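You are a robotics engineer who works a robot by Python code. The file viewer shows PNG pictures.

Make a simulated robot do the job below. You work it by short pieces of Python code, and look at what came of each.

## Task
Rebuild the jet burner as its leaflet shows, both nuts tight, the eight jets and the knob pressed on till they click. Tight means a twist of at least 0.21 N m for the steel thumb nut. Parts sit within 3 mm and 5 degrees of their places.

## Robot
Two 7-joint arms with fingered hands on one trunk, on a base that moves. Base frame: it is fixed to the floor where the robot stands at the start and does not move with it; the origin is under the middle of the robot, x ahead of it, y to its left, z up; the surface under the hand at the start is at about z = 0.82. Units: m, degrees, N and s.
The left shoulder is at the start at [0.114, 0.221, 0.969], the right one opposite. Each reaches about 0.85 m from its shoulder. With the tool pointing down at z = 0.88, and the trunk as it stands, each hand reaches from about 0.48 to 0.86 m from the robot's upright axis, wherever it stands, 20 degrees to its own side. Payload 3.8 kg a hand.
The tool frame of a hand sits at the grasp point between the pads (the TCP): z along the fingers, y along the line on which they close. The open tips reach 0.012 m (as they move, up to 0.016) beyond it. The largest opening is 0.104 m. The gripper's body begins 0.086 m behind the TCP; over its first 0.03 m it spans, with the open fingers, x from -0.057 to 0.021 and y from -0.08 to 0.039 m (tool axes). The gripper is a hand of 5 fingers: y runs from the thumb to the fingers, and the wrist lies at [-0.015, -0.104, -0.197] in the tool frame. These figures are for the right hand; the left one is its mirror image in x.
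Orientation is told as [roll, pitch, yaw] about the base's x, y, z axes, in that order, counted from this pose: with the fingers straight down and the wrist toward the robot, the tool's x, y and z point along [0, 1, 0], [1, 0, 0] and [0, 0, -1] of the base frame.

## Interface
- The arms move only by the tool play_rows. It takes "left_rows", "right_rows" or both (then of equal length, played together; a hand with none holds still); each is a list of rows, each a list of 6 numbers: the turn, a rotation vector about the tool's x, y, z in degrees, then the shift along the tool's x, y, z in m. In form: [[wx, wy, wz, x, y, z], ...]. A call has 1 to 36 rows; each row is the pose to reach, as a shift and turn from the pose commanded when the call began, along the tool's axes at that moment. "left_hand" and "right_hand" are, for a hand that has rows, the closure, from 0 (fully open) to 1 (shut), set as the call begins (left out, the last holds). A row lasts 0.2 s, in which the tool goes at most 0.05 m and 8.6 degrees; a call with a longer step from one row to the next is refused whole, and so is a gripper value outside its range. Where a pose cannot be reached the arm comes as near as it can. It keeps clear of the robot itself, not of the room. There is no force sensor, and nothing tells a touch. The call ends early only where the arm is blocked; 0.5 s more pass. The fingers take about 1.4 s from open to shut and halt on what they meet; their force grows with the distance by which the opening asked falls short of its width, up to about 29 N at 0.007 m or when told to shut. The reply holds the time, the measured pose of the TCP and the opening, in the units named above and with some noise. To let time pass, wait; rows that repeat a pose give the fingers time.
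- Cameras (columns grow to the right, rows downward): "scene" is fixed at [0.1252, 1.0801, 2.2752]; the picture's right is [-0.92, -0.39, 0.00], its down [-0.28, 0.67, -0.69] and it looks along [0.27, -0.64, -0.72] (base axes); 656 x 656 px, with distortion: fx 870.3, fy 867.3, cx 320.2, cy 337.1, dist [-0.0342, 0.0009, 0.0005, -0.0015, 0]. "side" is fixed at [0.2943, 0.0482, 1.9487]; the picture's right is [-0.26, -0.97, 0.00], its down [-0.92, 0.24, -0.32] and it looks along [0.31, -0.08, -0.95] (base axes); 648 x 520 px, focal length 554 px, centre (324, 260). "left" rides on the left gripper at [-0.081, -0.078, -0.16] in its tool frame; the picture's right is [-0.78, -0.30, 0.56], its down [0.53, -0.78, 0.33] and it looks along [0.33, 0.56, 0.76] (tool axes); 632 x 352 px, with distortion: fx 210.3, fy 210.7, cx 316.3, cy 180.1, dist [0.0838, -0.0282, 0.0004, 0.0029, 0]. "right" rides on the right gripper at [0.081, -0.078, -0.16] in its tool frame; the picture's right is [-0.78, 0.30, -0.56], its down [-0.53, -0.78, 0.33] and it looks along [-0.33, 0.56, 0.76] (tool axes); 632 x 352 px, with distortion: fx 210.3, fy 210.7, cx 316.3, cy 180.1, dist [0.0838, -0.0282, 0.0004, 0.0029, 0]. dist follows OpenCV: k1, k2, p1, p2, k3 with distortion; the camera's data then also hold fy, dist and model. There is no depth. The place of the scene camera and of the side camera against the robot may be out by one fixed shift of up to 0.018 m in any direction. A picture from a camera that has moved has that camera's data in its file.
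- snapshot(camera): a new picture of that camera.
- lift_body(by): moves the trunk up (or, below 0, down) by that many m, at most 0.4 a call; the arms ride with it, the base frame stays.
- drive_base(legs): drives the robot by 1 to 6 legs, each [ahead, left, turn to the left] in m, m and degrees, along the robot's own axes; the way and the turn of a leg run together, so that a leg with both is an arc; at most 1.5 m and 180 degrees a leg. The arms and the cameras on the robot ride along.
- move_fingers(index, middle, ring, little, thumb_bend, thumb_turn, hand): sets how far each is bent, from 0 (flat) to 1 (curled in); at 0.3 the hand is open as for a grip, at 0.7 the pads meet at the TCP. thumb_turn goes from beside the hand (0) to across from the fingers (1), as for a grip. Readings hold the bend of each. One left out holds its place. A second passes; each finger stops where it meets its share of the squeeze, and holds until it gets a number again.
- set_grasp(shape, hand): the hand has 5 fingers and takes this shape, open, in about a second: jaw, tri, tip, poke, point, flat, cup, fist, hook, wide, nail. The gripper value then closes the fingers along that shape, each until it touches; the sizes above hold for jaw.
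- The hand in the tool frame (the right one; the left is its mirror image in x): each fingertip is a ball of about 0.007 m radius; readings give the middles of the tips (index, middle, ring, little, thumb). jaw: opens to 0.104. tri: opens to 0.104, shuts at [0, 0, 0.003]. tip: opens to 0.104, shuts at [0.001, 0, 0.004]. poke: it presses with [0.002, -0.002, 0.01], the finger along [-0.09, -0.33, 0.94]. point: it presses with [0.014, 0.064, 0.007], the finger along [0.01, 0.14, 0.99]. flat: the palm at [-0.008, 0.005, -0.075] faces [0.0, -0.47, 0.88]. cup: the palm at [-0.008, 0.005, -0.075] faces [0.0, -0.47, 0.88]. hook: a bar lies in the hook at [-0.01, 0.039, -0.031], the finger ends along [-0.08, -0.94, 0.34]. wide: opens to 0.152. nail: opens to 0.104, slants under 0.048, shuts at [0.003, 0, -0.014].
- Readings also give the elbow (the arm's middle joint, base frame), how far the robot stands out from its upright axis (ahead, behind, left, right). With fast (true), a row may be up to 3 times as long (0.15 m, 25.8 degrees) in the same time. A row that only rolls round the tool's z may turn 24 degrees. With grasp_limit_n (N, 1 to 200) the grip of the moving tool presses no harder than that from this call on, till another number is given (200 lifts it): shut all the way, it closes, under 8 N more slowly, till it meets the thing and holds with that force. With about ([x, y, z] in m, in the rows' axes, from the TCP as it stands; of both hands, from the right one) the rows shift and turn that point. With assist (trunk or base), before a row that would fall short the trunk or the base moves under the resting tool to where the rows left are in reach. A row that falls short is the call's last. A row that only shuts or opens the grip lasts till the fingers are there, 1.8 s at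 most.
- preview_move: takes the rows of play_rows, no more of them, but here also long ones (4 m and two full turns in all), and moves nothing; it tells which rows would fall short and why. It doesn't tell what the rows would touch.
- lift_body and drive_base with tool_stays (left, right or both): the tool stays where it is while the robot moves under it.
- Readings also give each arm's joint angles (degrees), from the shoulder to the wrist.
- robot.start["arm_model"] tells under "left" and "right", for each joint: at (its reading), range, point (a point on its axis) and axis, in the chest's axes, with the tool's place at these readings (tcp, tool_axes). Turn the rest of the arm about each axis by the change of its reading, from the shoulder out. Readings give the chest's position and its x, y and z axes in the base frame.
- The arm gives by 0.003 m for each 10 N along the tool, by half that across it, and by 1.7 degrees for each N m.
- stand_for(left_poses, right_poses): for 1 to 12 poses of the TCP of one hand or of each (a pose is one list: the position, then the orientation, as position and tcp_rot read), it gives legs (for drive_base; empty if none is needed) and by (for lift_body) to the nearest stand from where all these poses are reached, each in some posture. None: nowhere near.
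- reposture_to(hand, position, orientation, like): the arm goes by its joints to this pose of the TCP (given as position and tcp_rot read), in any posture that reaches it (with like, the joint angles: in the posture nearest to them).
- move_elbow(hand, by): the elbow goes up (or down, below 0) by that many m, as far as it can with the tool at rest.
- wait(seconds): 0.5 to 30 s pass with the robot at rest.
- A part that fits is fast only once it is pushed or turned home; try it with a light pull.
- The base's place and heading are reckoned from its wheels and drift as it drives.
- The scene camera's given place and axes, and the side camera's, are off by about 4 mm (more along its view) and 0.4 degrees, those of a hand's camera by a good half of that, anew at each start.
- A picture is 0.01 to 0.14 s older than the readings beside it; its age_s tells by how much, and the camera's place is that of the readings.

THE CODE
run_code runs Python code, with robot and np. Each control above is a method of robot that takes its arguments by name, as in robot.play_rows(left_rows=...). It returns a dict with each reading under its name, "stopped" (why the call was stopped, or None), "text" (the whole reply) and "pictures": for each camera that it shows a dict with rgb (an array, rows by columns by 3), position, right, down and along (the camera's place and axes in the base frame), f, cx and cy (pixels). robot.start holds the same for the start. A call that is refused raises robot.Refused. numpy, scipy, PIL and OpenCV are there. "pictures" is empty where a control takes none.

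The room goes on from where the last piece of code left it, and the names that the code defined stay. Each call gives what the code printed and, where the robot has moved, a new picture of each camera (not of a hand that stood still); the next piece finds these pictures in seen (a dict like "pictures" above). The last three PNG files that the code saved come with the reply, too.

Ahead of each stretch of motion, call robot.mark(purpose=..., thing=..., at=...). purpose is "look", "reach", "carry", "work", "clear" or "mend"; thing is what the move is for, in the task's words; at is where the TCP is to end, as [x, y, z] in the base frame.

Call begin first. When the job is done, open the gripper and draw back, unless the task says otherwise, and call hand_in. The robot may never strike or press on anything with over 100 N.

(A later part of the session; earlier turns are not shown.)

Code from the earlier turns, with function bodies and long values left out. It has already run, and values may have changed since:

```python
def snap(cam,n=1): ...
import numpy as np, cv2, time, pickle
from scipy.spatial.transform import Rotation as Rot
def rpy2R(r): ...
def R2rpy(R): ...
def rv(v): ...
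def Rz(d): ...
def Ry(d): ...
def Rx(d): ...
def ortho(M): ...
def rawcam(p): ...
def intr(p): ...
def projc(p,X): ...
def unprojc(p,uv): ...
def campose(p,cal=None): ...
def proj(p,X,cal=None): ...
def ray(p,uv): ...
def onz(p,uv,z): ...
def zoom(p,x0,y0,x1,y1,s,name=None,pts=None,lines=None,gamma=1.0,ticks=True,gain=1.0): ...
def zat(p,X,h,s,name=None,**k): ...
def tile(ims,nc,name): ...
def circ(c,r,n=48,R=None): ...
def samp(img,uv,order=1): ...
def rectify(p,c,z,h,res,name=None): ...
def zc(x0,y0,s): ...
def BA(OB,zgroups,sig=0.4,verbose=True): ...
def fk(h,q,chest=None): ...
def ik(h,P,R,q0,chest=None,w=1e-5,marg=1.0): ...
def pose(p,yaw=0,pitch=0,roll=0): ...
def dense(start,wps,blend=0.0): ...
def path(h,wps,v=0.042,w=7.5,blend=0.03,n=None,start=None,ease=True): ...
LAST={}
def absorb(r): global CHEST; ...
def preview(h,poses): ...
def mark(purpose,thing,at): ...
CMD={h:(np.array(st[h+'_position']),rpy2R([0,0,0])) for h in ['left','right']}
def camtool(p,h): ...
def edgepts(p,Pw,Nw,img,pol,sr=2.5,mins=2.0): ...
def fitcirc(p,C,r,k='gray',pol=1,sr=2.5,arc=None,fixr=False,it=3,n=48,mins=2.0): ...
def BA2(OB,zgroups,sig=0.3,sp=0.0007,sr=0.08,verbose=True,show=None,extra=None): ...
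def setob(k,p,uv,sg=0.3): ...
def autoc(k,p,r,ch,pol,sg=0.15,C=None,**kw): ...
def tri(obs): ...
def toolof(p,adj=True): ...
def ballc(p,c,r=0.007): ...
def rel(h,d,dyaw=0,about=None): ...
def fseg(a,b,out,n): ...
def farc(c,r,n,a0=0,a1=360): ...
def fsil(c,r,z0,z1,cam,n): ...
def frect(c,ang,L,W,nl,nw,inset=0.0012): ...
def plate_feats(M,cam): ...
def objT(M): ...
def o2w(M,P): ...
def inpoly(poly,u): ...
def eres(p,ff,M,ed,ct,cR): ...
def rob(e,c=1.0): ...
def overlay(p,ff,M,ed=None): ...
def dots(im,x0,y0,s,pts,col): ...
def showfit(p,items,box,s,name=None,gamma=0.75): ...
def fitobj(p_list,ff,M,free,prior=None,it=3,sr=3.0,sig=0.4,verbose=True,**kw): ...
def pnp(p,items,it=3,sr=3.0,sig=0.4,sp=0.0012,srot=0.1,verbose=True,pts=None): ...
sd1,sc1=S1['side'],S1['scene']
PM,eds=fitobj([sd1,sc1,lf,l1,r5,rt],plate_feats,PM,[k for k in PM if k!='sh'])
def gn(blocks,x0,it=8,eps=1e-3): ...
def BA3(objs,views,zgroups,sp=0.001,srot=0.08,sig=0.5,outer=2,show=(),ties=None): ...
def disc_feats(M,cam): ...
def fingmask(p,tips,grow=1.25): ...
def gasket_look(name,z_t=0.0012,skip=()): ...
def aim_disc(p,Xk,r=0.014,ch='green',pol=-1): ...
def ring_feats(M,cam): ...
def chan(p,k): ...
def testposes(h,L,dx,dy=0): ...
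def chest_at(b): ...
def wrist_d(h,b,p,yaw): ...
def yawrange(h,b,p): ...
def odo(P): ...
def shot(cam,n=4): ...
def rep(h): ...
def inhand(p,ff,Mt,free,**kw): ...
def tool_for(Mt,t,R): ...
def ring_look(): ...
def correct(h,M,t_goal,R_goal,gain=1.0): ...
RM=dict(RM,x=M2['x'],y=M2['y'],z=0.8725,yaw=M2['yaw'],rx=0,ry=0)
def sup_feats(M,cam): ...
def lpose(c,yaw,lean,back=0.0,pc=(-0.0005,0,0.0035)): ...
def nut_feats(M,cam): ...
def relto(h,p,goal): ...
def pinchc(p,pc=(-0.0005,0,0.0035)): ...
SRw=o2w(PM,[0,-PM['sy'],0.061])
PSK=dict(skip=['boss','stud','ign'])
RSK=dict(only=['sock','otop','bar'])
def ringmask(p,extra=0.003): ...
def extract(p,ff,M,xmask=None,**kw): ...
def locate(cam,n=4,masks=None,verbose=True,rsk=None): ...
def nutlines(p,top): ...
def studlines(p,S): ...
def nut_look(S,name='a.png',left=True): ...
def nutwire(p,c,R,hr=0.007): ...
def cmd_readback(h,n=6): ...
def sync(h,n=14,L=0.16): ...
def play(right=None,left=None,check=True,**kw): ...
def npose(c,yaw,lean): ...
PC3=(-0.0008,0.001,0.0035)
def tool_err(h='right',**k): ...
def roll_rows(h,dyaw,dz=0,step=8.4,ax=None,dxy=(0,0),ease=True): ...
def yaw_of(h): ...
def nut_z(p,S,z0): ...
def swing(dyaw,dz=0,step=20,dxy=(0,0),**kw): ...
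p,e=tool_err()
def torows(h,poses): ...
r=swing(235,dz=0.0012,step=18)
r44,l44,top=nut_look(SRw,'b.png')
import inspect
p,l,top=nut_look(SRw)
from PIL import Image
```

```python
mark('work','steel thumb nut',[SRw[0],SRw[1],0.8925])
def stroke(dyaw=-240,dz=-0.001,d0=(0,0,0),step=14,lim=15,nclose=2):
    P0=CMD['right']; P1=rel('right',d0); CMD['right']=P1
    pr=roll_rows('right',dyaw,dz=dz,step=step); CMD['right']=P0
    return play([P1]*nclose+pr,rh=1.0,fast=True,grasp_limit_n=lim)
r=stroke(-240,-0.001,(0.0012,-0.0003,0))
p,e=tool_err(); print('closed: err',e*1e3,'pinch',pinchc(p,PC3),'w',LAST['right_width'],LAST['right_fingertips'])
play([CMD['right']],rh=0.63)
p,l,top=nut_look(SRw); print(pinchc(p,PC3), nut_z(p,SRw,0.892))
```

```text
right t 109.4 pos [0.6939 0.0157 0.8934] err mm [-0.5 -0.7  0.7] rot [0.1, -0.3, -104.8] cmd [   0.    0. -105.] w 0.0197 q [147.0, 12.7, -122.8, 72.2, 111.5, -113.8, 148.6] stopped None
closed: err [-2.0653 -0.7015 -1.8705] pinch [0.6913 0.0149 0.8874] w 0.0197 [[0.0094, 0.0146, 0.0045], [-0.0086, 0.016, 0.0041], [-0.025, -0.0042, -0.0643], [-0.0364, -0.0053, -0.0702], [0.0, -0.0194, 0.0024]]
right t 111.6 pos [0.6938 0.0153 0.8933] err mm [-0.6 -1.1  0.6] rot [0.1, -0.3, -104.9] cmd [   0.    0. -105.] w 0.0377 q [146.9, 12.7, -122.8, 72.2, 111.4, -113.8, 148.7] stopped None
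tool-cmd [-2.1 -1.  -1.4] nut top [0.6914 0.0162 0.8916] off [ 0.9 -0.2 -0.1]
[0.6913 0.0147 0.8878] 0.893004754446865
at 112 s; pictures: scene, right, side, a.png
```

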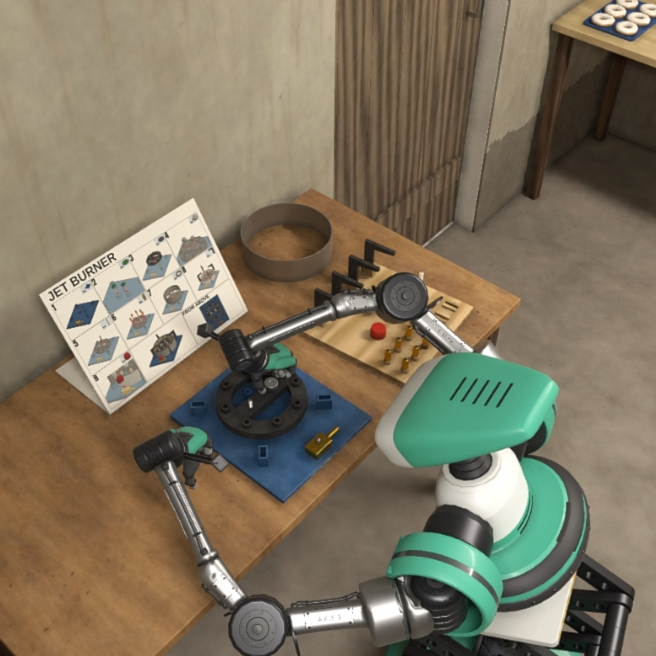

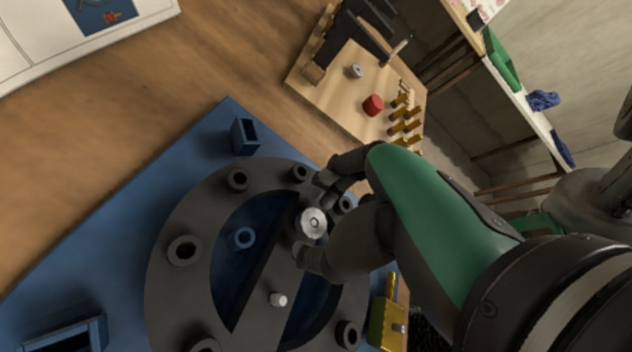

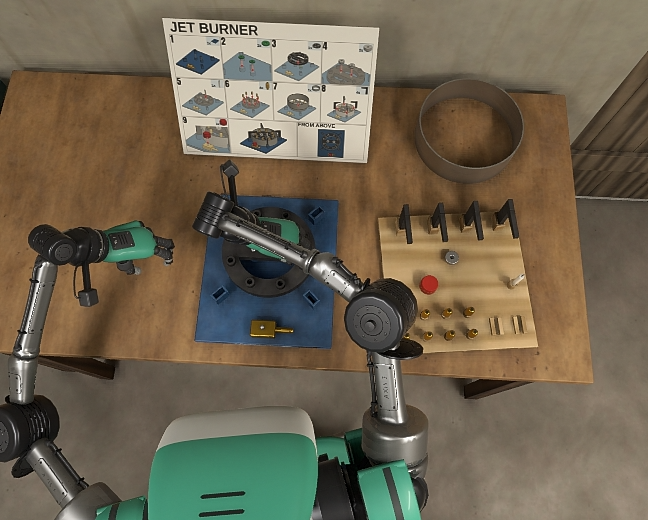

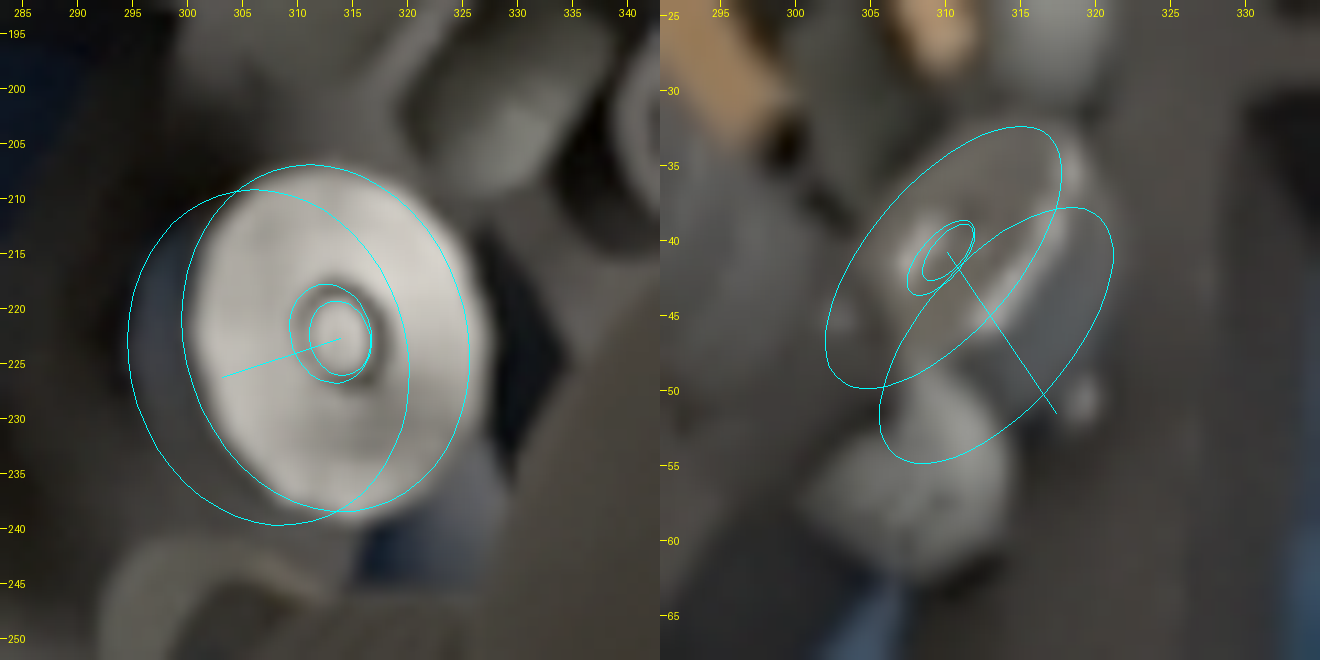

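```python
pA=locate('right',n=8,verbose=False); lA=locate('left',n=8,verbose=False)
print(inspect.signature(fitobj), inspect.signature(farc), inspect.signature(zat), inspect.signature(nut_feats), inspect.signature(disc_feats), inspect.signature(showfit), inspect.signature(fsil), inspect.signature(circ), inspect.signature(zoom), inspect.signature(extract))
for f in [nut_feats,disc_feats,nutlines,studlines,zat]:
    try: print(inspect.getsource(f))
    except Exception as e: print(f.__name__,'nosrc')
c=np.array([SRw[0],SRw[1],0.886])
tile([zat(pA,c,36,9,gamma=0.6),zat(lA,c,28,12,gamma=0.6)],2,'a.png')
```

```text
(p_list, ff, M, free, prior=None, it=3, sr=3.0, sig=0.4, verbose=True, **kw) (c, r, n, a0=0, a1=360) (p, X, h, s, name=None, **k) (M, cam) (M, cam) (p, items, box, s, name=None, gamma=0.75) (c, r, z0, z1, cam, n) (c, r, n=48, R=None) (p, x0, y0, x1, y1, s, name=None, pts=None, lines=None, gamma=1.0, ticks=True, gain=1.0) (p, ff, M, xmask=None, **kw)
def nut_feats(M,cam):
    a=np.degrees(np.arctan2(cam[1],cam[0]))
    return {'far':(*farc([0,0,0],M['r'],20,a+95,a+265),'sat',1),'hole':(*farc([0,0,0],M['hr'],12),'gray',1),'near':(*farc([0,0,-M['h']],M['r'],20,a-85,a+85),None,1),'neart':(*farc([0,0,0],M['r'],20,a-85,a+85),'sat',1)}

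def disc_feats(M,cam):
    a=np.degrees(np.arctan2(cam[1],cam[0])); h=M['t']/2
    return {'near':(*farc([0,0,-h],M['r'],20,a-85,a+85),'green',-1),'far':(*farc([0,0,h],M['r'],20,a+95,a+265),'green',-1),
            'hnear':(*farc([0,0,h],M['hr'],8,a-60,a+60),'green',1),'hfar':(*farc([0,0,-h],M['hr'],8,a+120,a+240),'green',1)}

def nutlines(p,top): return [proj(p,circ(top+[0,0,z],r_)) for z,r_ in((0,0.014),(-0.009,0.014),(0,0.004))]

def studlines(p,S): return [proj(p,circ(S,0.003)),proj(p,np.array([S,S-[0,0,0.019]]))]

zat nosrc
at 112 s; pictures: a.png
```

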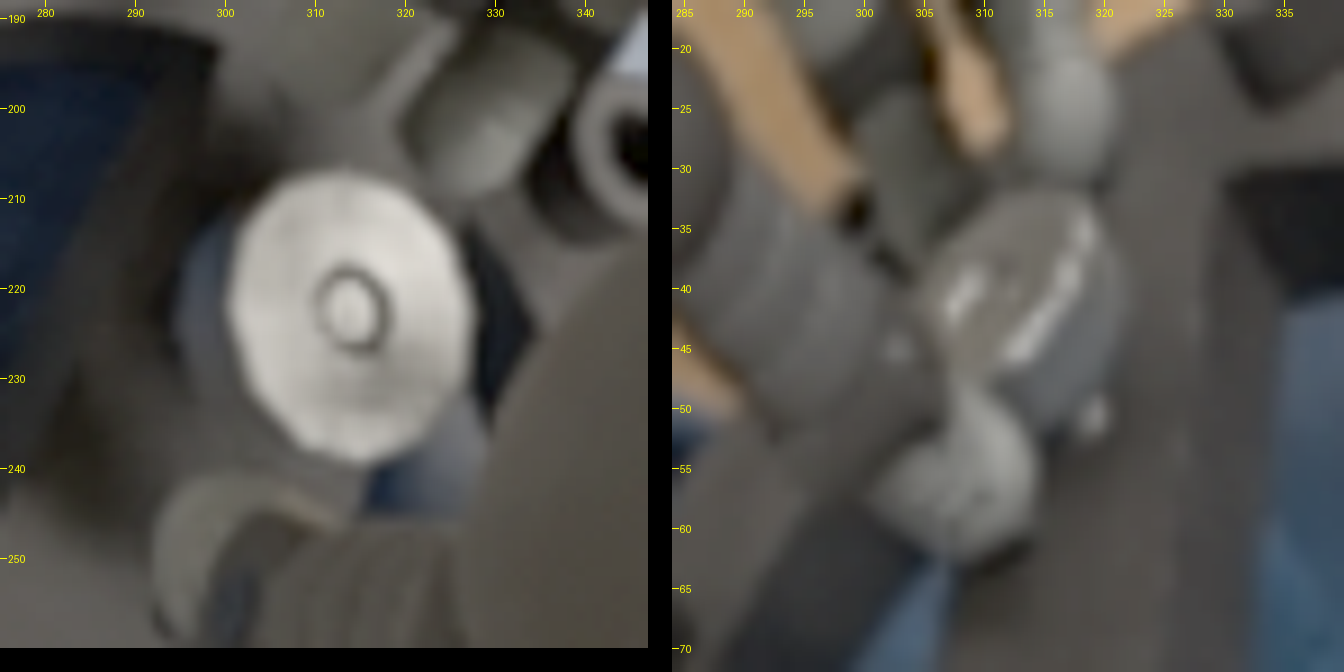

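```python
def nut_rel(p,S,z0,show=None):
    q=dict(p); q['masks']=[]; q.pop('ch',None)
    def ff(M,cam): return {'rim':(*farc([0,0,0],M['r'],40),'gray',-1)}
    m,e=fitobj([q],ff,dict(x=S[0],y=S[1],z=z0,yaw=0,r=0.0138),['x','y','r'],sr=2.0,verbose=False)
    def fs(M,cam): return {'rim':(*farc([0,0,0],M['r'],16),'gray',-1)}
    s,e2=fitobj([q],fs,dict(x=S[0],y=S[1],z=S[2],yaw=0,r=0.0025),['x','y','r'],sr=1.5,verbose=False)
    cam=p['position']; d=np.array([m['x'],m['y'],z0])-cam; hd=np.linalg.norm(d[:2]); u=d[:2]/hd; k=-d[2]/hd
    off=np.array([m['x']-S[0],m['y']-S[1]]); off2=np.array([m['x']-s['x'],m['y']-s['y']])
    print('nut',np.round([m['x'],m['y'],m['r']],4),'stud',np.round([s['x'],s['y'],s['r']],4),'z by map',round(z0+off@u*k,4),'z by stud',round(z0+off2@u*k,4),'lateral',np.round(np.cross(u,off)*1e3,2),np.round(np.cross(u,off2)*1e3,2))
    return z0+off@u*k
nut_rel(pA,SRw,0.892)
```

```text
nut [0.6902 0.0164 0.0141] stud [0.6903 0.0162 0.0028] z by map 0.8925 z by stud 0.8921 lateral -0.09 -0.17
at 112 s; pictures: none, as the robot has not moved
```

```python
DXY=np.array([-0.001,0.0015])
def yaw_now(h='right'): return R2rpy(CMD[h][1])[2]
def cyc(y0,y1,ynow,dz,lim=15,dfix=(0,0,0),step=15,look=True,S=None,z0=0.89):
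    S=SRw if S is None else S
    pr=roll_rows('right',y0-ynow,dz=dfix[2],step=19,dxy=np.array(dfix[:2])-DXY)
    play([CMD['right']]+pr,rh=0.63,fast=True,quiet=True)
    z=None
    if look:
        p=locate('right',verbose=False); z=nut_rel(p,S,z0); print('  open at',y0,'pinch',pinchc(p,PC3),'err',(toolof(p)[0]-CMD['right'][0])*1e3); globals()['pO']=p
    pr=roll_rows('right',y1-y0,dz=dz,step=step,dxy=DXY)
    play([CMD['right']]+pr,rh=1.0,fast=True,grasp_limit_n=lim)
    if look:
        p=locate('right',verbose=False); z=nut_rel(p,S,z0-0.001); print('  shut at',y1,'pinch',pinchc(p,PC3),'err',(toolof(p)[0]-CMD['right'][0])*1e3); globals()['pS']=p
    return z
z=cyc(148,-118,-105,-0.001,dfix=(-0.001,0.0015,-0.0005),z0=0.892)
c=np.array([SRw[0],SRw[1],0.886])
tile([zat(pO,c,36,9,gamma=0.6),zat(pS,c,36,9,gamma=0.6)],2,'a.png')
```

```text
nut [0.6902 0.0167 0.0139] stud [0.6904 0.0166 0.0028] z by map 0.8924 z by stud 0.8921 lateral 0.23 0.17
  open at 148 pinch [0.6903 0.0165 0.8864] err [-1.6809 -0.3644 -2.3025]
right t 120.6 pos [0.6933 0.0166 0.892 ] err mm [-0.  -1.   0.8] rot [0.4, -0.1, -117.8] cmd [   0.    0. -118.] w 0.0195 q [146.1, 8.4, -128.2, 64.7, 120.5, -115.0, 156.5] stopped None
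nut [0.6902 0.0163 0.0138] stud [0.6906 0.0163 0.0026] z by map 0.8915 z by stud 0.8915 lateral 0.0 -0.16
  shut at -118 pinch [0.691  0.0158 0.886 ] err [-1.1484 -1.3042 -1.6917]
at 121 s; pictures: scene, right, side, a.png
```

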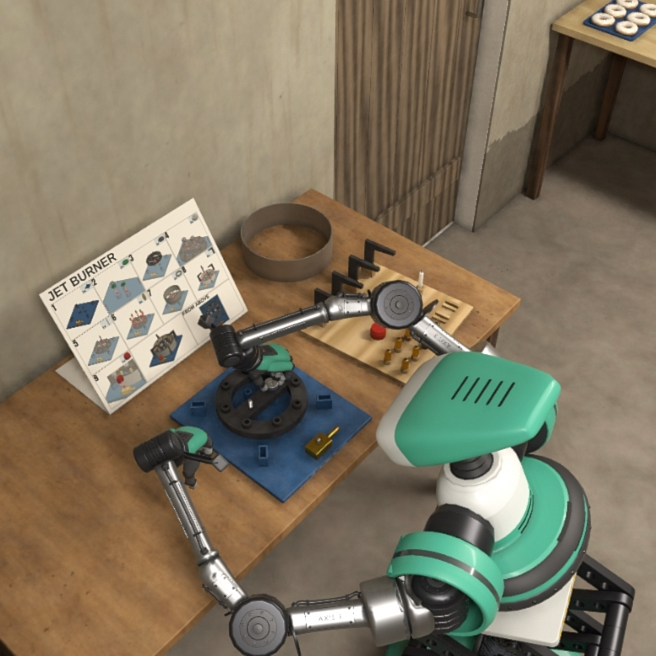

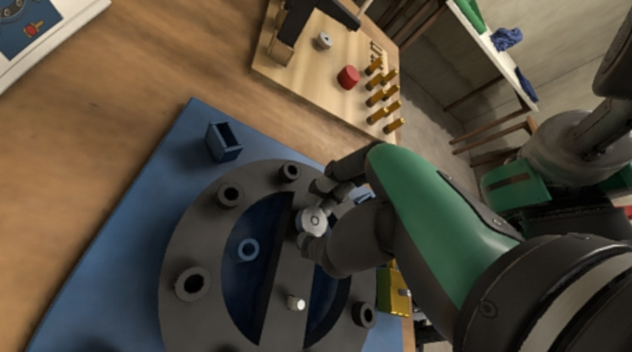

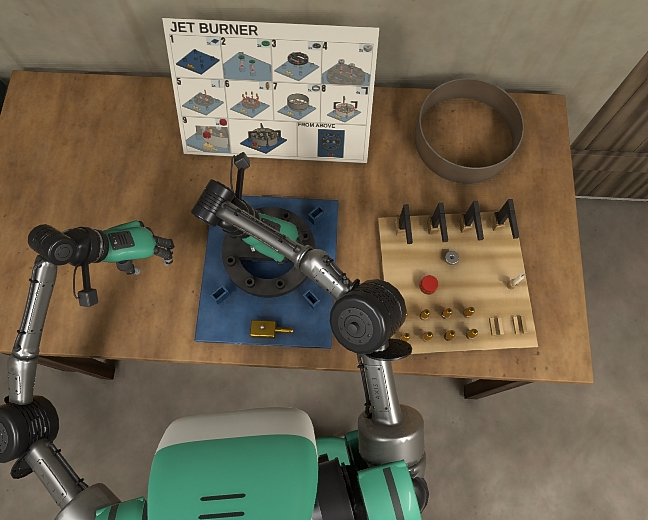

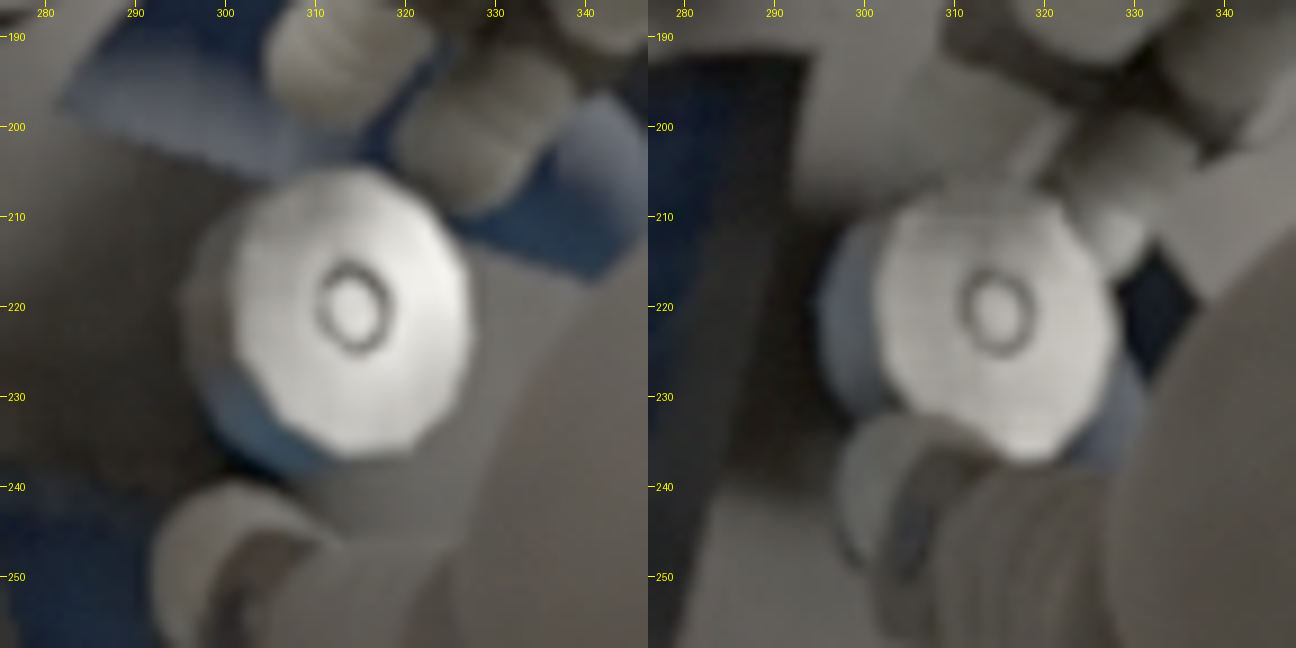

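```python
from scipy import ndimage as ndi
def nut_phase(p,S,z,verbose=True,r0=0.0138):
    g=p['rgb'].astype(float).mean(2); A=np.radians(np.arange(0,360,2.0)); rr=np.linspace(r0-0.0025,r0+0.0025,51); rad=[];w=[]
    for a in A:
        P=np.c_[S[0]+rr*np.cos(a),S[1]+rr*np.sin(a),np.full(len(rr),z)]; uv=proj(p,P)
        v=ndi.map_coordinates(g,[uv[:,1],uv[:,0]],order=3); d=-np.gradient(v); i=np.argmax(d); 
        k=np.clip(d-0.6*d[i],0,None); rad.append((k*rr).sum()/max(k.sum(),1e-9)); w.append(max(v[0]-v[-1],0))
    rad=np.array(rad); w=np.array(w); w=np.clip(w-0.35*w.max(),0,None)
    B=np.c_[np.ones(len(A)),np.cos(A),np.sin(A),np.cos(2*A),np.sin(2*A),np.cos(12*A),np.sin(12*A)]
    for _ in range(3):
        x=np.linalg.lstsq(B*np.sqrt(w)[:,None],rad*np.sqrt(w),rcond=None)[0]; res=rad-B@x; w=w*(abs(res)<0.0005)
    ph=np.degrees(np.arctan2(x[6],x[5]))/12%30; yaw=R2rpy(toolof(p)[1])[2]
    if verbose: print('phase world %.1f hand %.1f amp %.2f mm n %d yaw %.1f'%(ph,(ph-yaw)%30,np.hypot(x[5],x[6])*1e3,(w>0).sum(),yaw))
    return ph
for q,z in((pA,0.8923),(pO,0.8923),(pS,0.8915)): nut_phase(q,SRw,z)
```

```text
phase world 13.5 hand 28.2 amp 0.12 mm n 166 yaw -104.8
phase world 12.3 hand 14.2 amp 0.18 mm n 141 yaw 148.1
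phase world 24.3 hand 22.1 amp 0.26 mm n 91 yaw -117.8
at 121 s; pictures: none, as the robot has not moved
```

```python
LOG=[]
def cyc(y0,y1,ynow,dz,lim=15,dfix=(0,0,0),step=15,S=None,z0=0.89):
    S=SRw if S is None else S
    pr=roll_rows('right',y0-ynow,dz=dfix[2],step=19,dxy=np.array(dfix[:2])-DXY)
    play([CMD['right']]+pr,rh=0.63,fast=True,quiet=True)
    p=locate('right',verbose=False); z=nut_rel(p,S,z0); nut_phase(p,S,z); print('  open at',y0,'pinch',pinchc(p,PC3),'err',(toolof(p)[0]-CMD['right'][0])*1e3); LOG.append(p)
    pr=roll_rows('right',y1-y0,dz=dz,step=step,dxy=DXY)
    play([CMD['right']]+pr,rh=1.0,fast=True,grasp_limit_n=lim,quiet=True)
    p=locate('right',verbose=False); z=nut_rel(p,S,z-0.001); nut_phase(p,S,z); print('  shut at',y1,'pinch',pinchc(p,PC3),'err',(toolof(p)[0]-CMD['right'][0])*1e3,'rot',LAST['right_tcp_rot'],'w',LAST['right_width'],LAST['stopped']); LOG.append(p)
    return z
z=cyc(148,-120,-118,-0.0008,dfix=(0,0,0.0003),z0=0.8915)
z=cyc(148,-120,-120,-0.0008,z0=z)
c=np.array([SRw[0],SRw[1],0.886])
tile([zat(q,c,26,12,gamma=0.6) for q in LOG[-4:]],2,'a.png')
```

```text
nut [0.6903 0.0163 0.0139] stud [0.6905 0.0162 0.0028] z by map 0.8914 z by stud 0.8917 lateral 0.19 0.13
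phase world 19.3 hand 21.2 amp 0.15 mm n 147 yaw 148.0
  open at 148 pinch [0.6907 0.0159 0.8871] err [-1.3035 -0.9707 -0.889 ]
nut [0.6905 0.0165 0.0138] stud [0.6908 0.0163 0.0026] z by map 0.8904 z by stud 0.8907 lateral -0.05 -0.29
phase world 26.7 hand 26.6 amp 0.24 mm n 89 yaw -119.8
  shut at -120 pinch [0.6901 0.0163 0.8858] err [-1.9938 -0.8418 -1.4357] rot [0.6, 0.1, -119.9] w 0.0183 None
nut [0.6903 0.0165 0.014 ] stud [0.6906 0.0161 0.0027] z by map 0.8905 z by stud 0.891 lateral 0.2 0.24
phase world 23.5 hand 25.5 amp 0.15 mm n 138 yaw 148.0
  open at 148 pinch [0.6914 0.0173 0.8864] err [-0.5812  0.4175 -0.8093]
nut [0.6902 0.0162 0.0137] stud [0.6911 0.0164 0.0025] z by map 0.8899 z by stud 0.8907 lateral 0.15 -0.03
phase world 6.2 hand 6.4 amp 0.27 mm n 78 yaw -120.2
  shut at -120 pinch [0.6917 0.0155 0.8845] err [-0.3827 -1.6213 -1.8854] rot [0.4, -0.1, -120.4] w 0.0188 None
Traceback (most recent call last):
  File "code82", line 15, in <module>
    tile([zat(q,c,26,12,gamma=0.6) for q in LOG[-4:]],2,'a.png')
          ~~~^^^^^^^^^^^^^^^^^^^^^
KeyError: 'position'
at 141 s; pictures: scene, side
```

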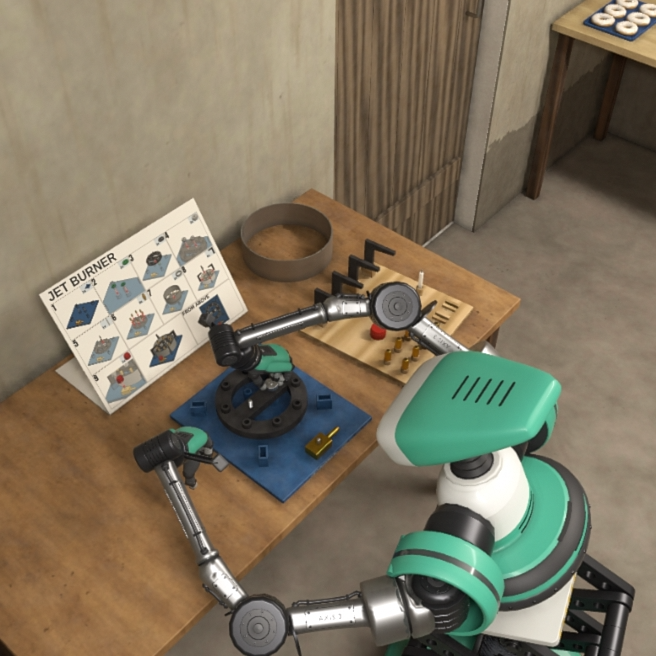

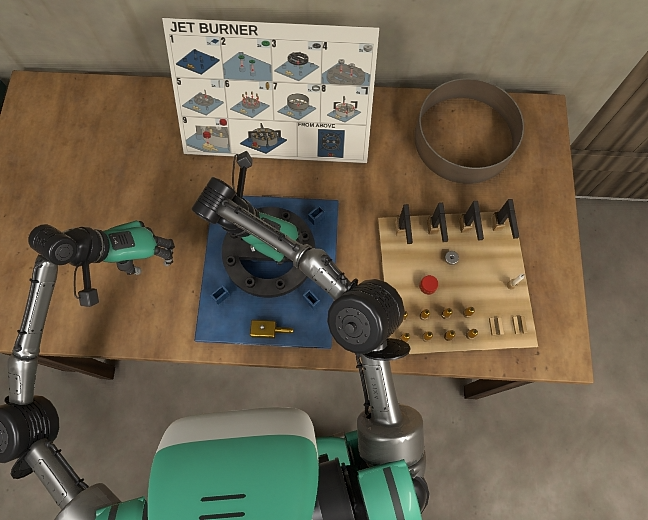

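```python
NLOG=[q for q in LOG if 'rgb' in q]; LOG=[q for q in LOG if 'rgb' not in q]
lB=locate('left',n=8,verbose=False)
tile([zat(q,c,22,10,gamma=0.6) for q in NLOG[-4:]]+[zat(lA,c,22,10,gamma=0.6),zat(lB,c,22,10,gamma=0.6)],3,'a.png')
```

```text
at 141 s; pictures: a.png
```

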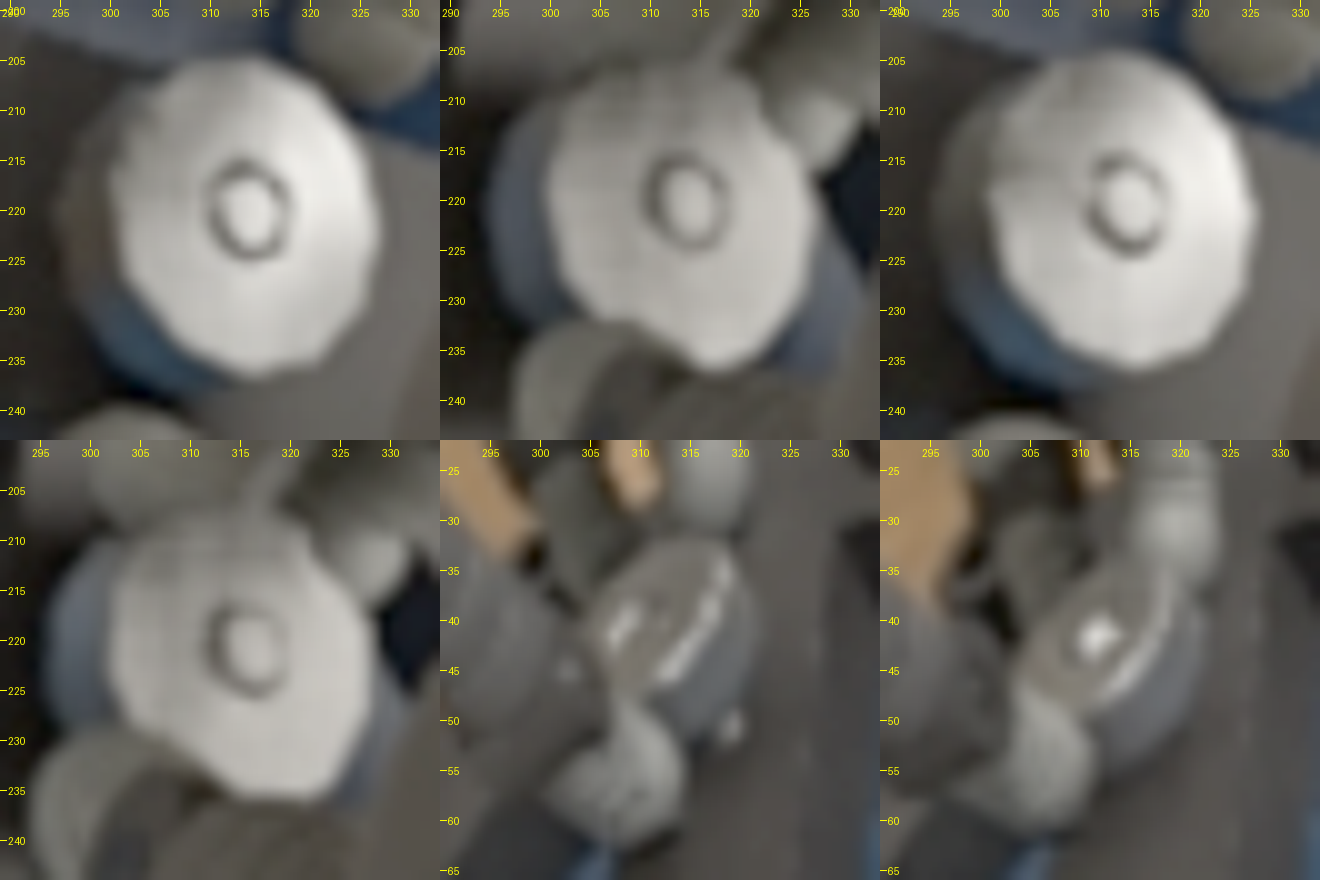

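```python
def cyc(y0,y1,ynow,dz,lim=10,dfix=(0,0,0),step=16,S=None,z0=0.89):
    S=SRw if S is None else S
    pr=roll_rows('right',y0-ynow,dz=dfix[2],step=19,dxy=np.array(dfix[:2])-DXY)
    play([CMD['right']]+pr,rh=0.63,fast=True,quiet=True)
    p=locate('right',verbose=False); z=nut_rel(p,S,z0); nut_phase(p,S,z); print('  open at',y0,'pinch',pinchc(p,PC3),'err',(toolof(p)[0]-CMD['right'][0])*1e3); NLOG.append(p)
    pr=roll_rows('right',y1-y0,dz=dz,step=step,dxy=DXY)
    play([CMD['right']]+pr,rh=1.0,fast=True,grasp_limit_n=lim,quiet=True)
    p=locate('right',verbose=False); z=nut_rel(p,S,z-0.001); nut_phase(p,S,z); print('  shut at',y1,'pinch',pinchc(p,PC3),'err',(toolof(p)[0]-CMD['right'][0])*1e3,'rot',LAST['right_tcp_rot'],'w',LAST['right_width'],LAST['stopped'],'t',LAST['time']); NLOG.append(p)
    return z
z=cyc(148,-120,-120,-0.0009,dfix=(-0.0005,0,0),z0=0.8898)
z=cyc(148,-120,-120,-0.0009,z0=z)
tile([zat(q,c,26,12,gamma=0.6) for q in NLOG[-4:]],2,'a.png')
```

```text
nut [0.6904 0.0162 0.0139] stud [0.6905 0.0159 0.0027] z by map 0.8896 z by stud 0.8903 lateral 0.17 0.08
phase world 4.9 hand 6.8 amp 0.17 mm n 152 yaw 148.1
  open at 148 pinch [0.6904 0.0159 0.8847] err [-1.1657 -0.963  -1.745 ]
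nut [0.6904 0.0164 0.0139] stud [0.6913 0.0162 0.0025] z by map 0.8887 z by stud 0.8898 lateral -0.04 -0.46
phase world 8.3 hand 8.4 amp 0.17 mm n 103 yaw -120.1
  shut at -120 pinch [0.6904 0.016  0.884 ] err [-1.1609 -1.134  -1.5399] rot [0.3, -0.3, -120.0] w 0.0216 None t 150.9
nut [0.6904 0.0162 0.0139] stud [0.6909 0.0154 0.0023] z by map 0.8885 z by stud 0.89 lateral 0.18 0.35
phase world 11.0 hand 12.8 amp 0.21 mm n 163 yaw 148.2
  open at 148 pinch [0.6892 0.0162 0.8831] err [-2.2929 -0.6632 -2.4136]
nut [0.6894 0.0161 0.014 ] stud [0.6911 0.0163 0.0025] z by map 0.8891 z by stud 0.8899 lateral 0.08 -0.2
phase world 29.5 hand 29.3 amp 0.05 mm n 108 yaw -119.8
  shut at -120 pinch [0.6933 0.0148 0.8835] err [ 1.6544 -2.2779 -1.1452] rot [0.3, -0.2, -120.0] w 0.0209 None t 160.7
at 161 s; pictures: scene, side, a.png
```

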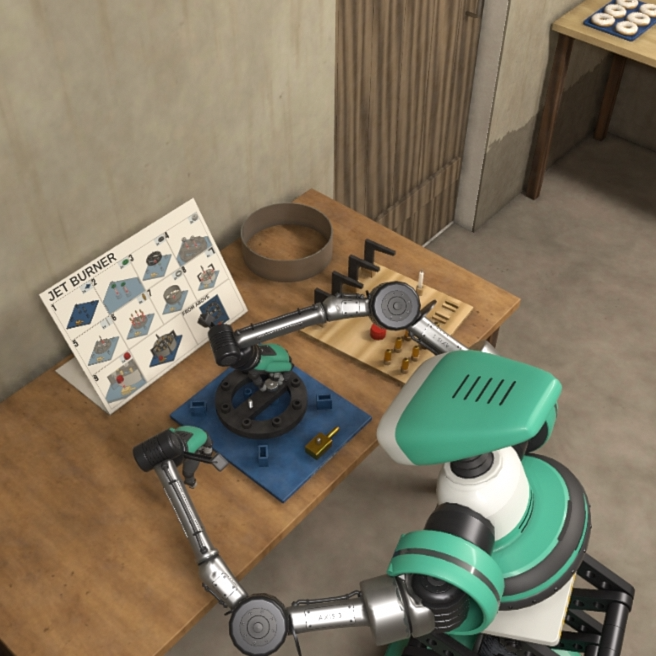

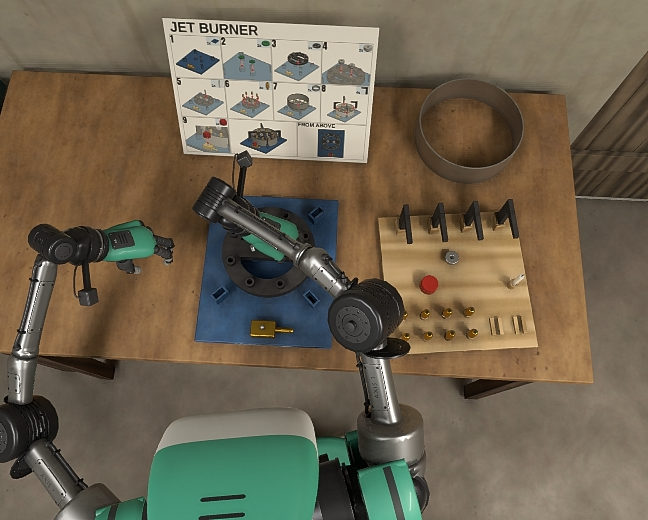

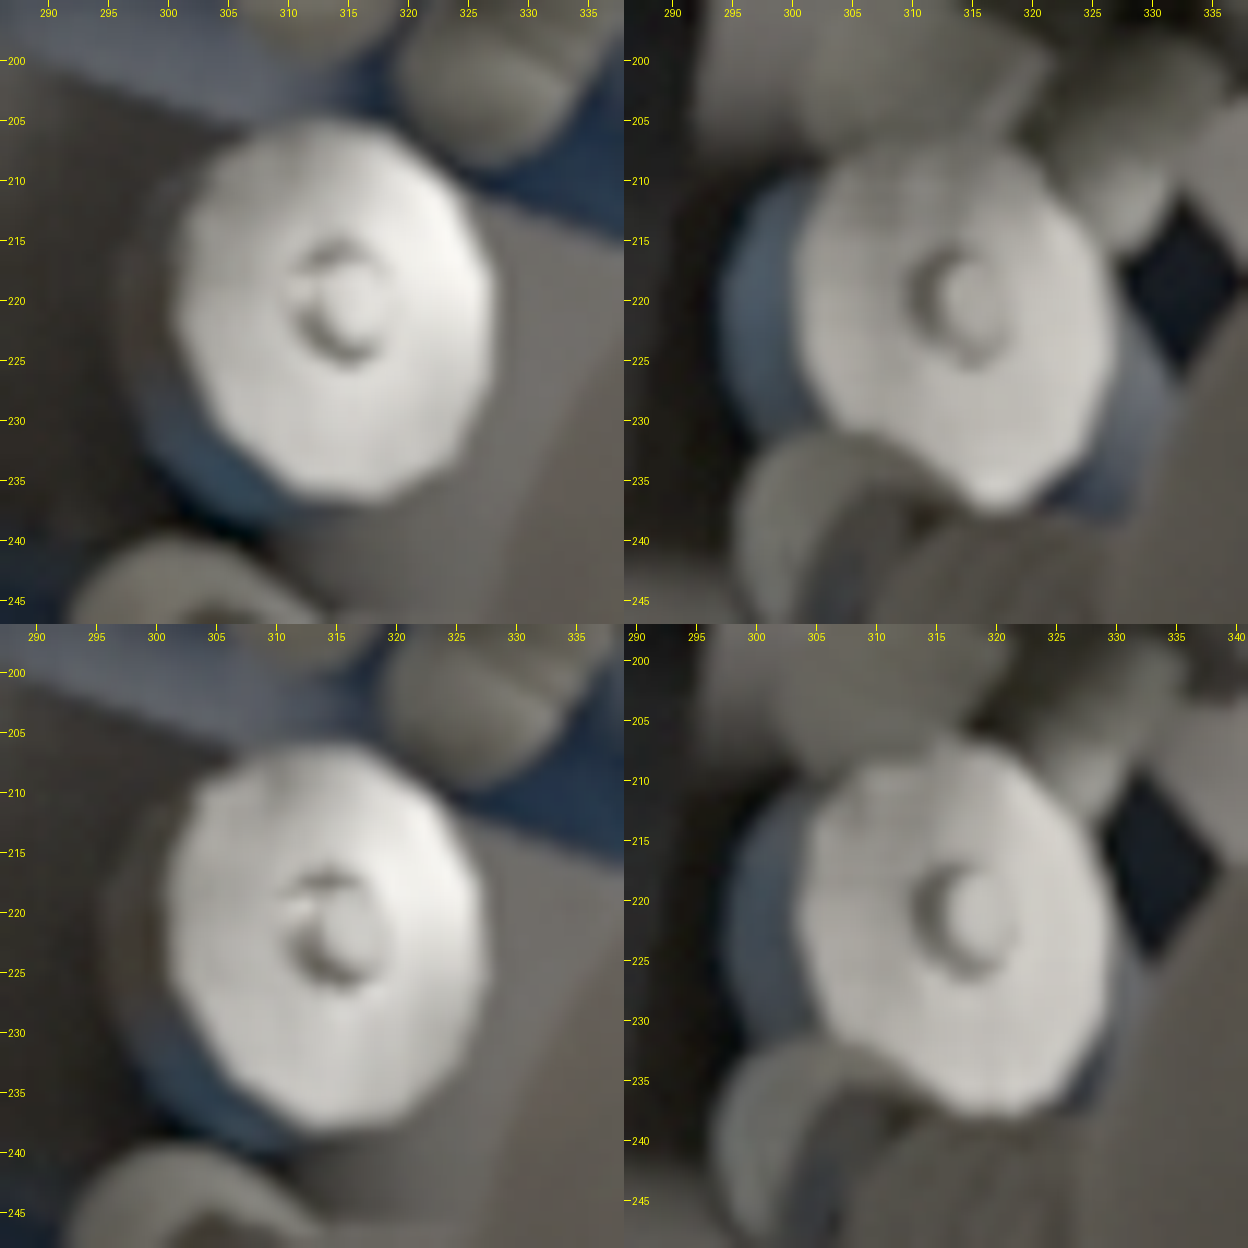

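```python
print(PM,RM,PSK,RSK)
lC=shot('left',8); sC=shot('side',8); 
import cv2
def reg(a,b,box):
    x0,y0,x1,y1=box; A=a['rgb'][y0:y1,x0:x1].astype(np.float32).mean(2); B=b['rgb'][y0:y1,x0:x1].astype(np.float32).mean(2)
    W=np.eye(2,3,dtype=np.float32); cc,W=cv2.findTransformECC(A,B,W,cv2.MOTION_TRANSLATION,(3,200,1e-6),None,3); return W[:,2].round(2),round(cc,3)
Image.fromarray(np.vstack([lB['rgb'],lC['rgb'],np.clip(128+3*(lC['rgb'].astype(float)-lB['rgb']),0,255)]).astype(np.uint8)).save('a.png')
for nm,bx in(('valve',(245,315,300,342)),('slotNL',(208,285,234,306)),('slotFR',(303,203,328,226)),('corner',(188,330,215,350)),('tray',(415,270,445,298))): print(nm,reg(sd1,sC,bx))
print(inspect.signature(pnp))
```

```text
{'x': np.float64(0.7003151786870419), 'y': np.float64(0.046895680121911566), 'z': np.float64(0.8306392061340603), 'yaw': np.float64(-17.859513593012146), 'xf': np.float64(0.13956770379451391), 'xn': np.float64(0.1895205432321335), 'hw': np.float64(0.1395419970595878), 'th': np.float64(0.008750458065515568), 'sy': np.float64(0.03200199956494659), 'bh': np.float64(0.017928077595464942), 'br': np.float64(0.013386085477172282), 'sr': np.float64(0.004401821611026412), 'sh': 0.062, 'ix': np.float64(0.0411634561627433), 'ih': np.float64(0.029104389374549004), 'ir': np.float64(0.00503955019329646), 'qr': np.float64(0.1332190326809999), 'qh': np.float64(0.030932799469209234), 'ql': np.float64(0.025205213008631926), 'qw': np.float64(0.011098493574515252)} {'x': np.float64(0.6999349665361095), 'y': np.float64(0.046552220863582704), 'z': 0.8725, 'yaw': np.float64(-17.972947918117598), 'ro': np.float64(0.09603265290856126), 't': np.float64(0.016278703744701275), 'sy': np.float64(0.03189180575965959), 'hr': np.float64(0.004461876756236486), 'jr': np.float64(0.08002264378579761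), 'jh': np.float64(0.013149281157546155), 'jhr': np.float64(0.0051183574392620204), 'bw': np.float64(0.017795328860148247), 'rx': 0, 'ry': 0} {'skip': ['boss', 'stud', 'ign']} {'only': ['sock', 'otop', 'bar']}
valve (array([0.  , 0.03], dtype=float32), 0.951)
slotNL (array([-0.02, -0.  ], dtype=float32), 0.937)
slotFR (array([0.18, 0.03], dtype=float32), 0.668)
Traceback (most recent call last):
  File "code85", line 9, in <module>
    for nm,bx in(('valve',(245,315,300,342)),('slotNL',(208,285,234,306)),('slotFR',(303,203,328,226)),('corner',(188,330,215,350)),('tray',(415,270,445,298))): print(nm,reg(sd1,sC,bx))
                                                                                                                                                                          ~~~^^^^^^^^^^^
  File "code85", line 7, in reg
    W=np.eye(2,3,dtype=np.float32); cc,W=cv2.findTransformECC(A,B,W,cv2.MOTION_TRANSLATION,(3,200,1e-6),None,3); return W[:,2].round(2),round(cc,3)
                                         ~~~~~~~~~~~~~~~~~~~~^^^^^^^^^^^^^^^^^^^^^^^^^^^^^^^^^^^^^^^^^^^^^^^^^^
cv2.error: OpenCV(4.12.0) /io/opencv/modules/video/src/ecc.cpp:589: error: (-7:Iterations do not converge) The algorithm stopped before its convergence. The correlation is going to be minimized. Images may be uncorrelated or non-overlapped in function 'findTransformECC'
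at 161 s; pictures: a.png
```

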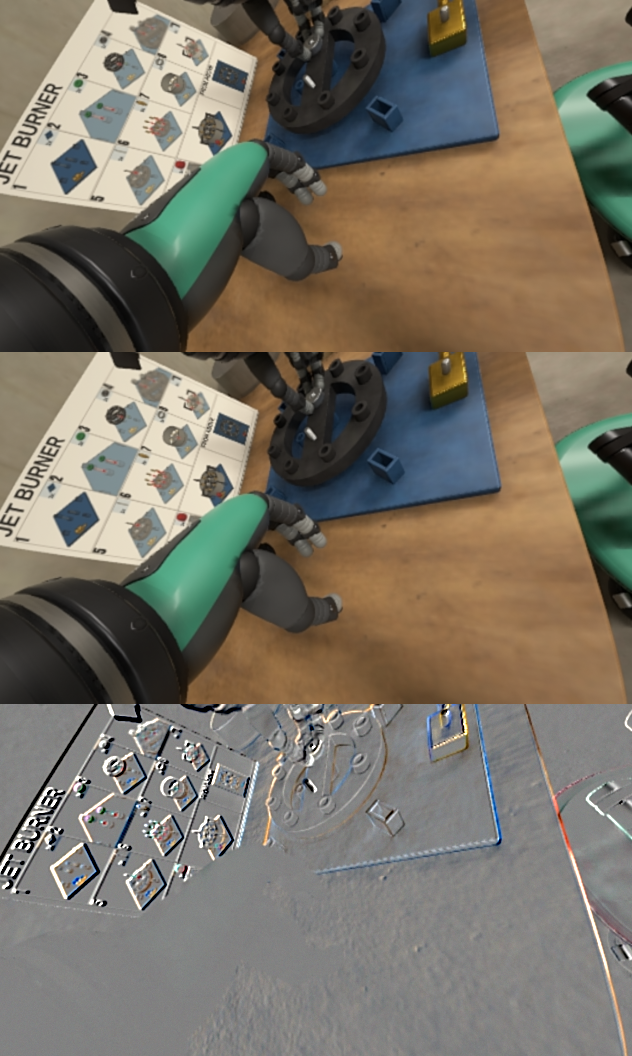

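```python
pr=roll_rows('right',180,dz=0.0005,step=19,dxy=-DXY*0.67)
play([CMD['right']]+pr,rh=0.63,fast=True)
p=locate('right',n=6,verbose=True); z=nut_rel(p,SRw,0.8885); nut_phase(p,SRw,z); print('pinch',pinchc(p,PC3),'err',(toolof(p)[0]-CMD['right'][0])*1e3); NLOG.append(p)
lD=locate('left',n=8,verbose=False)
tile([zat(p,c,26,12,gamma=0.6),zat(lD,c,26,12,gamma=0.5)],2,'a.png')
```

```text
right t 164.5 pos [0.6905 0.0174 0.8884] err mm [-0.7 -0.5 -0.2] rot [0.0, 0.0, 60.5] cmd [ 0.  0. 60.] w 0.0398 q [134.1, 54.5, -100.5, 97.8, 115.8, -61.2, -19.7] stopped None
pnp right [ 0.92 -0.13  0.19] [ 0.19 -0.08 -0.08] n 219 med 0.25
nut [0.6905 0.0167 0.0146] stud [0.6911 0.0155 0.0034] z by map 0.8885 z by stud 0.888 lateral 0.22 1.25
phase world 29.5 hand 29.3 amp 0.12 mm n 171 yaw 60.2
pinch [0.6907 0.0174 0.8829] err [-1.7043 -0.9735 -2.2497]
at 164 s; pictures: scene, right, side, a.png
```

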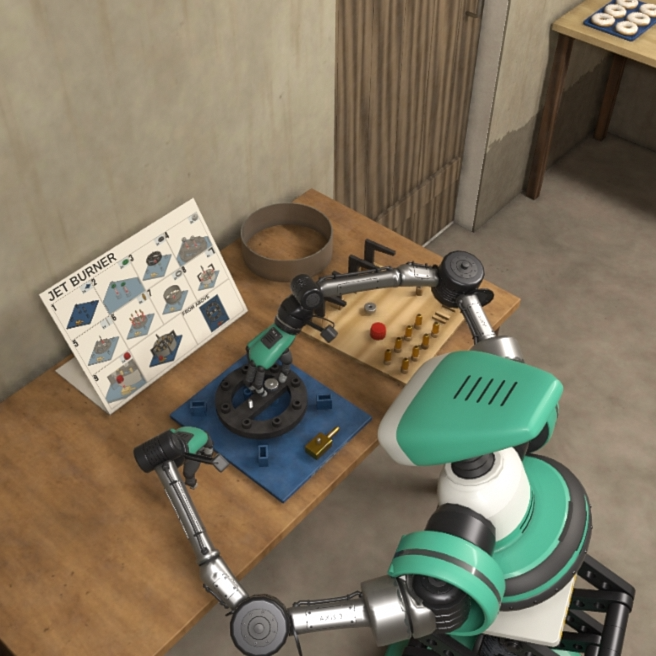

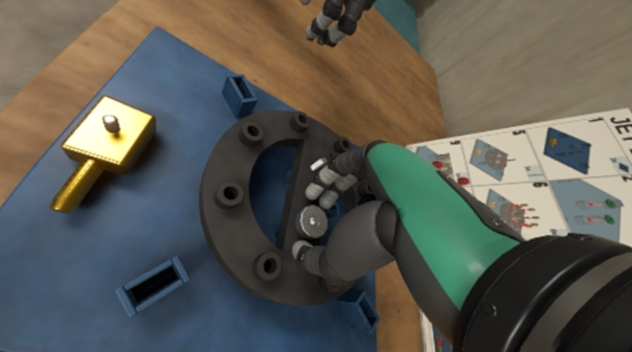

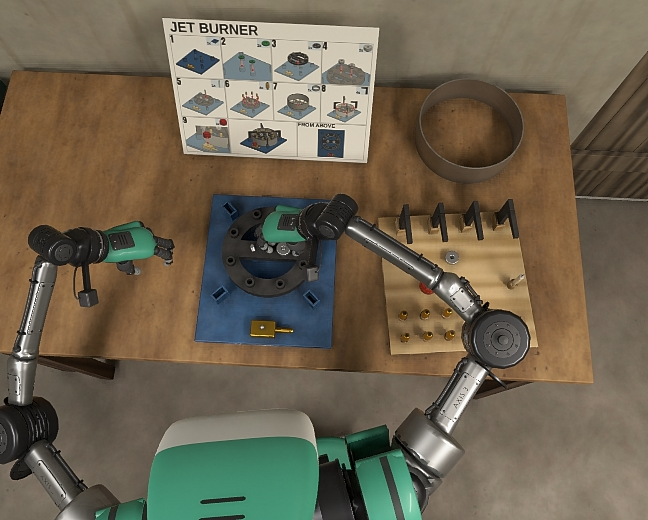

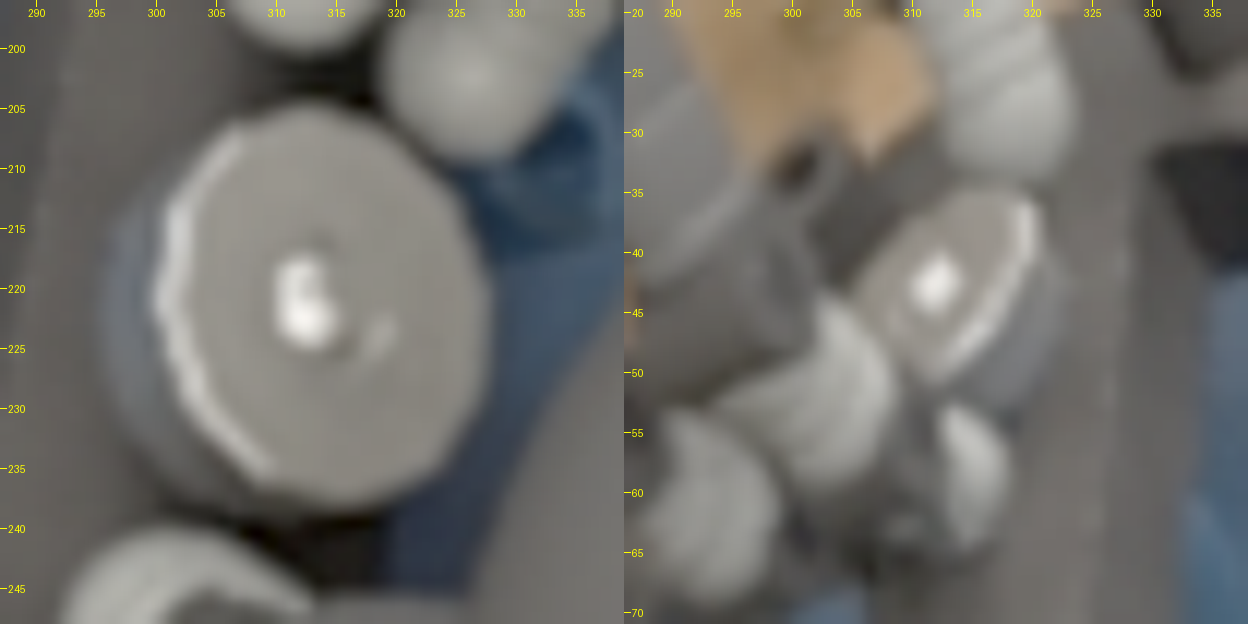

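```python
def tight_look(S,z=0.8885):
    p=locate('right',n=6,verbose=False); nut_phase(p,S,z); Pt,Rt=toolof(p)
    print('  err',np.round((Pt-CMD['right'][0])*1e3,1),'rot',np.round(R2rpy(Rt),2),'read',LAST['right_tcp_rot'],'cmd',np.round(yaw_now(),2),'w',LAST['right_width'],LAST['right_fingertips']); NLOG.append(p); return p
P1=rel('right',(-0.0003,-0.0007,0.0005))
play([P1,P1],rh=1.0,grasp_limit_n=200,quiet=True)
q0=tight_look(SRw)
play(roll_rows('right',-45,dz=-0.0002,step=7),quiet=True)
q1=tight_look(SRw)
tile([zat(q,c,32,10,gamma=0.6) for q in (q0,q1)],2,'a.png')
```

```text
phase world 29.1 hand 28.9 amp 0.15 mm n 110 yaw 60.2
  err [-1.6 -1.1 -2.4] rot [ 0.17 -0.11 60.24] read [0.0, -0.1, 60.2] cmd 60.0 w 0.0231 [[0.0093, 0.0176, 0.0035], [-0.009, 0.0165, 0.0036], [-0.0255, -0.0072, -0.059], [-0.0354, -0.0076, -0.0649], [0.0002, -0.0184, 0.0022]]
phase world 13.0 hand 27.0 amp 0.25 mm n 70 yaw 16.0
  err [-2.5 -0.7 -2.2] rot [ 0.46 -0.26 15.99] read [0.1, -0.3, 15.8] cmd 15.0 w 0.0187 [[0.0079, 0.0146, 0.0023], [-0.0105, 0.0168, 0.0034], [-0.0254, -0.0044, -0.066], [-0.0368, -0.005, -0.0706], [-0.0067, -0.0173, 0.0017]]
at 168 s; pictures: scene, right, side, a.png
```

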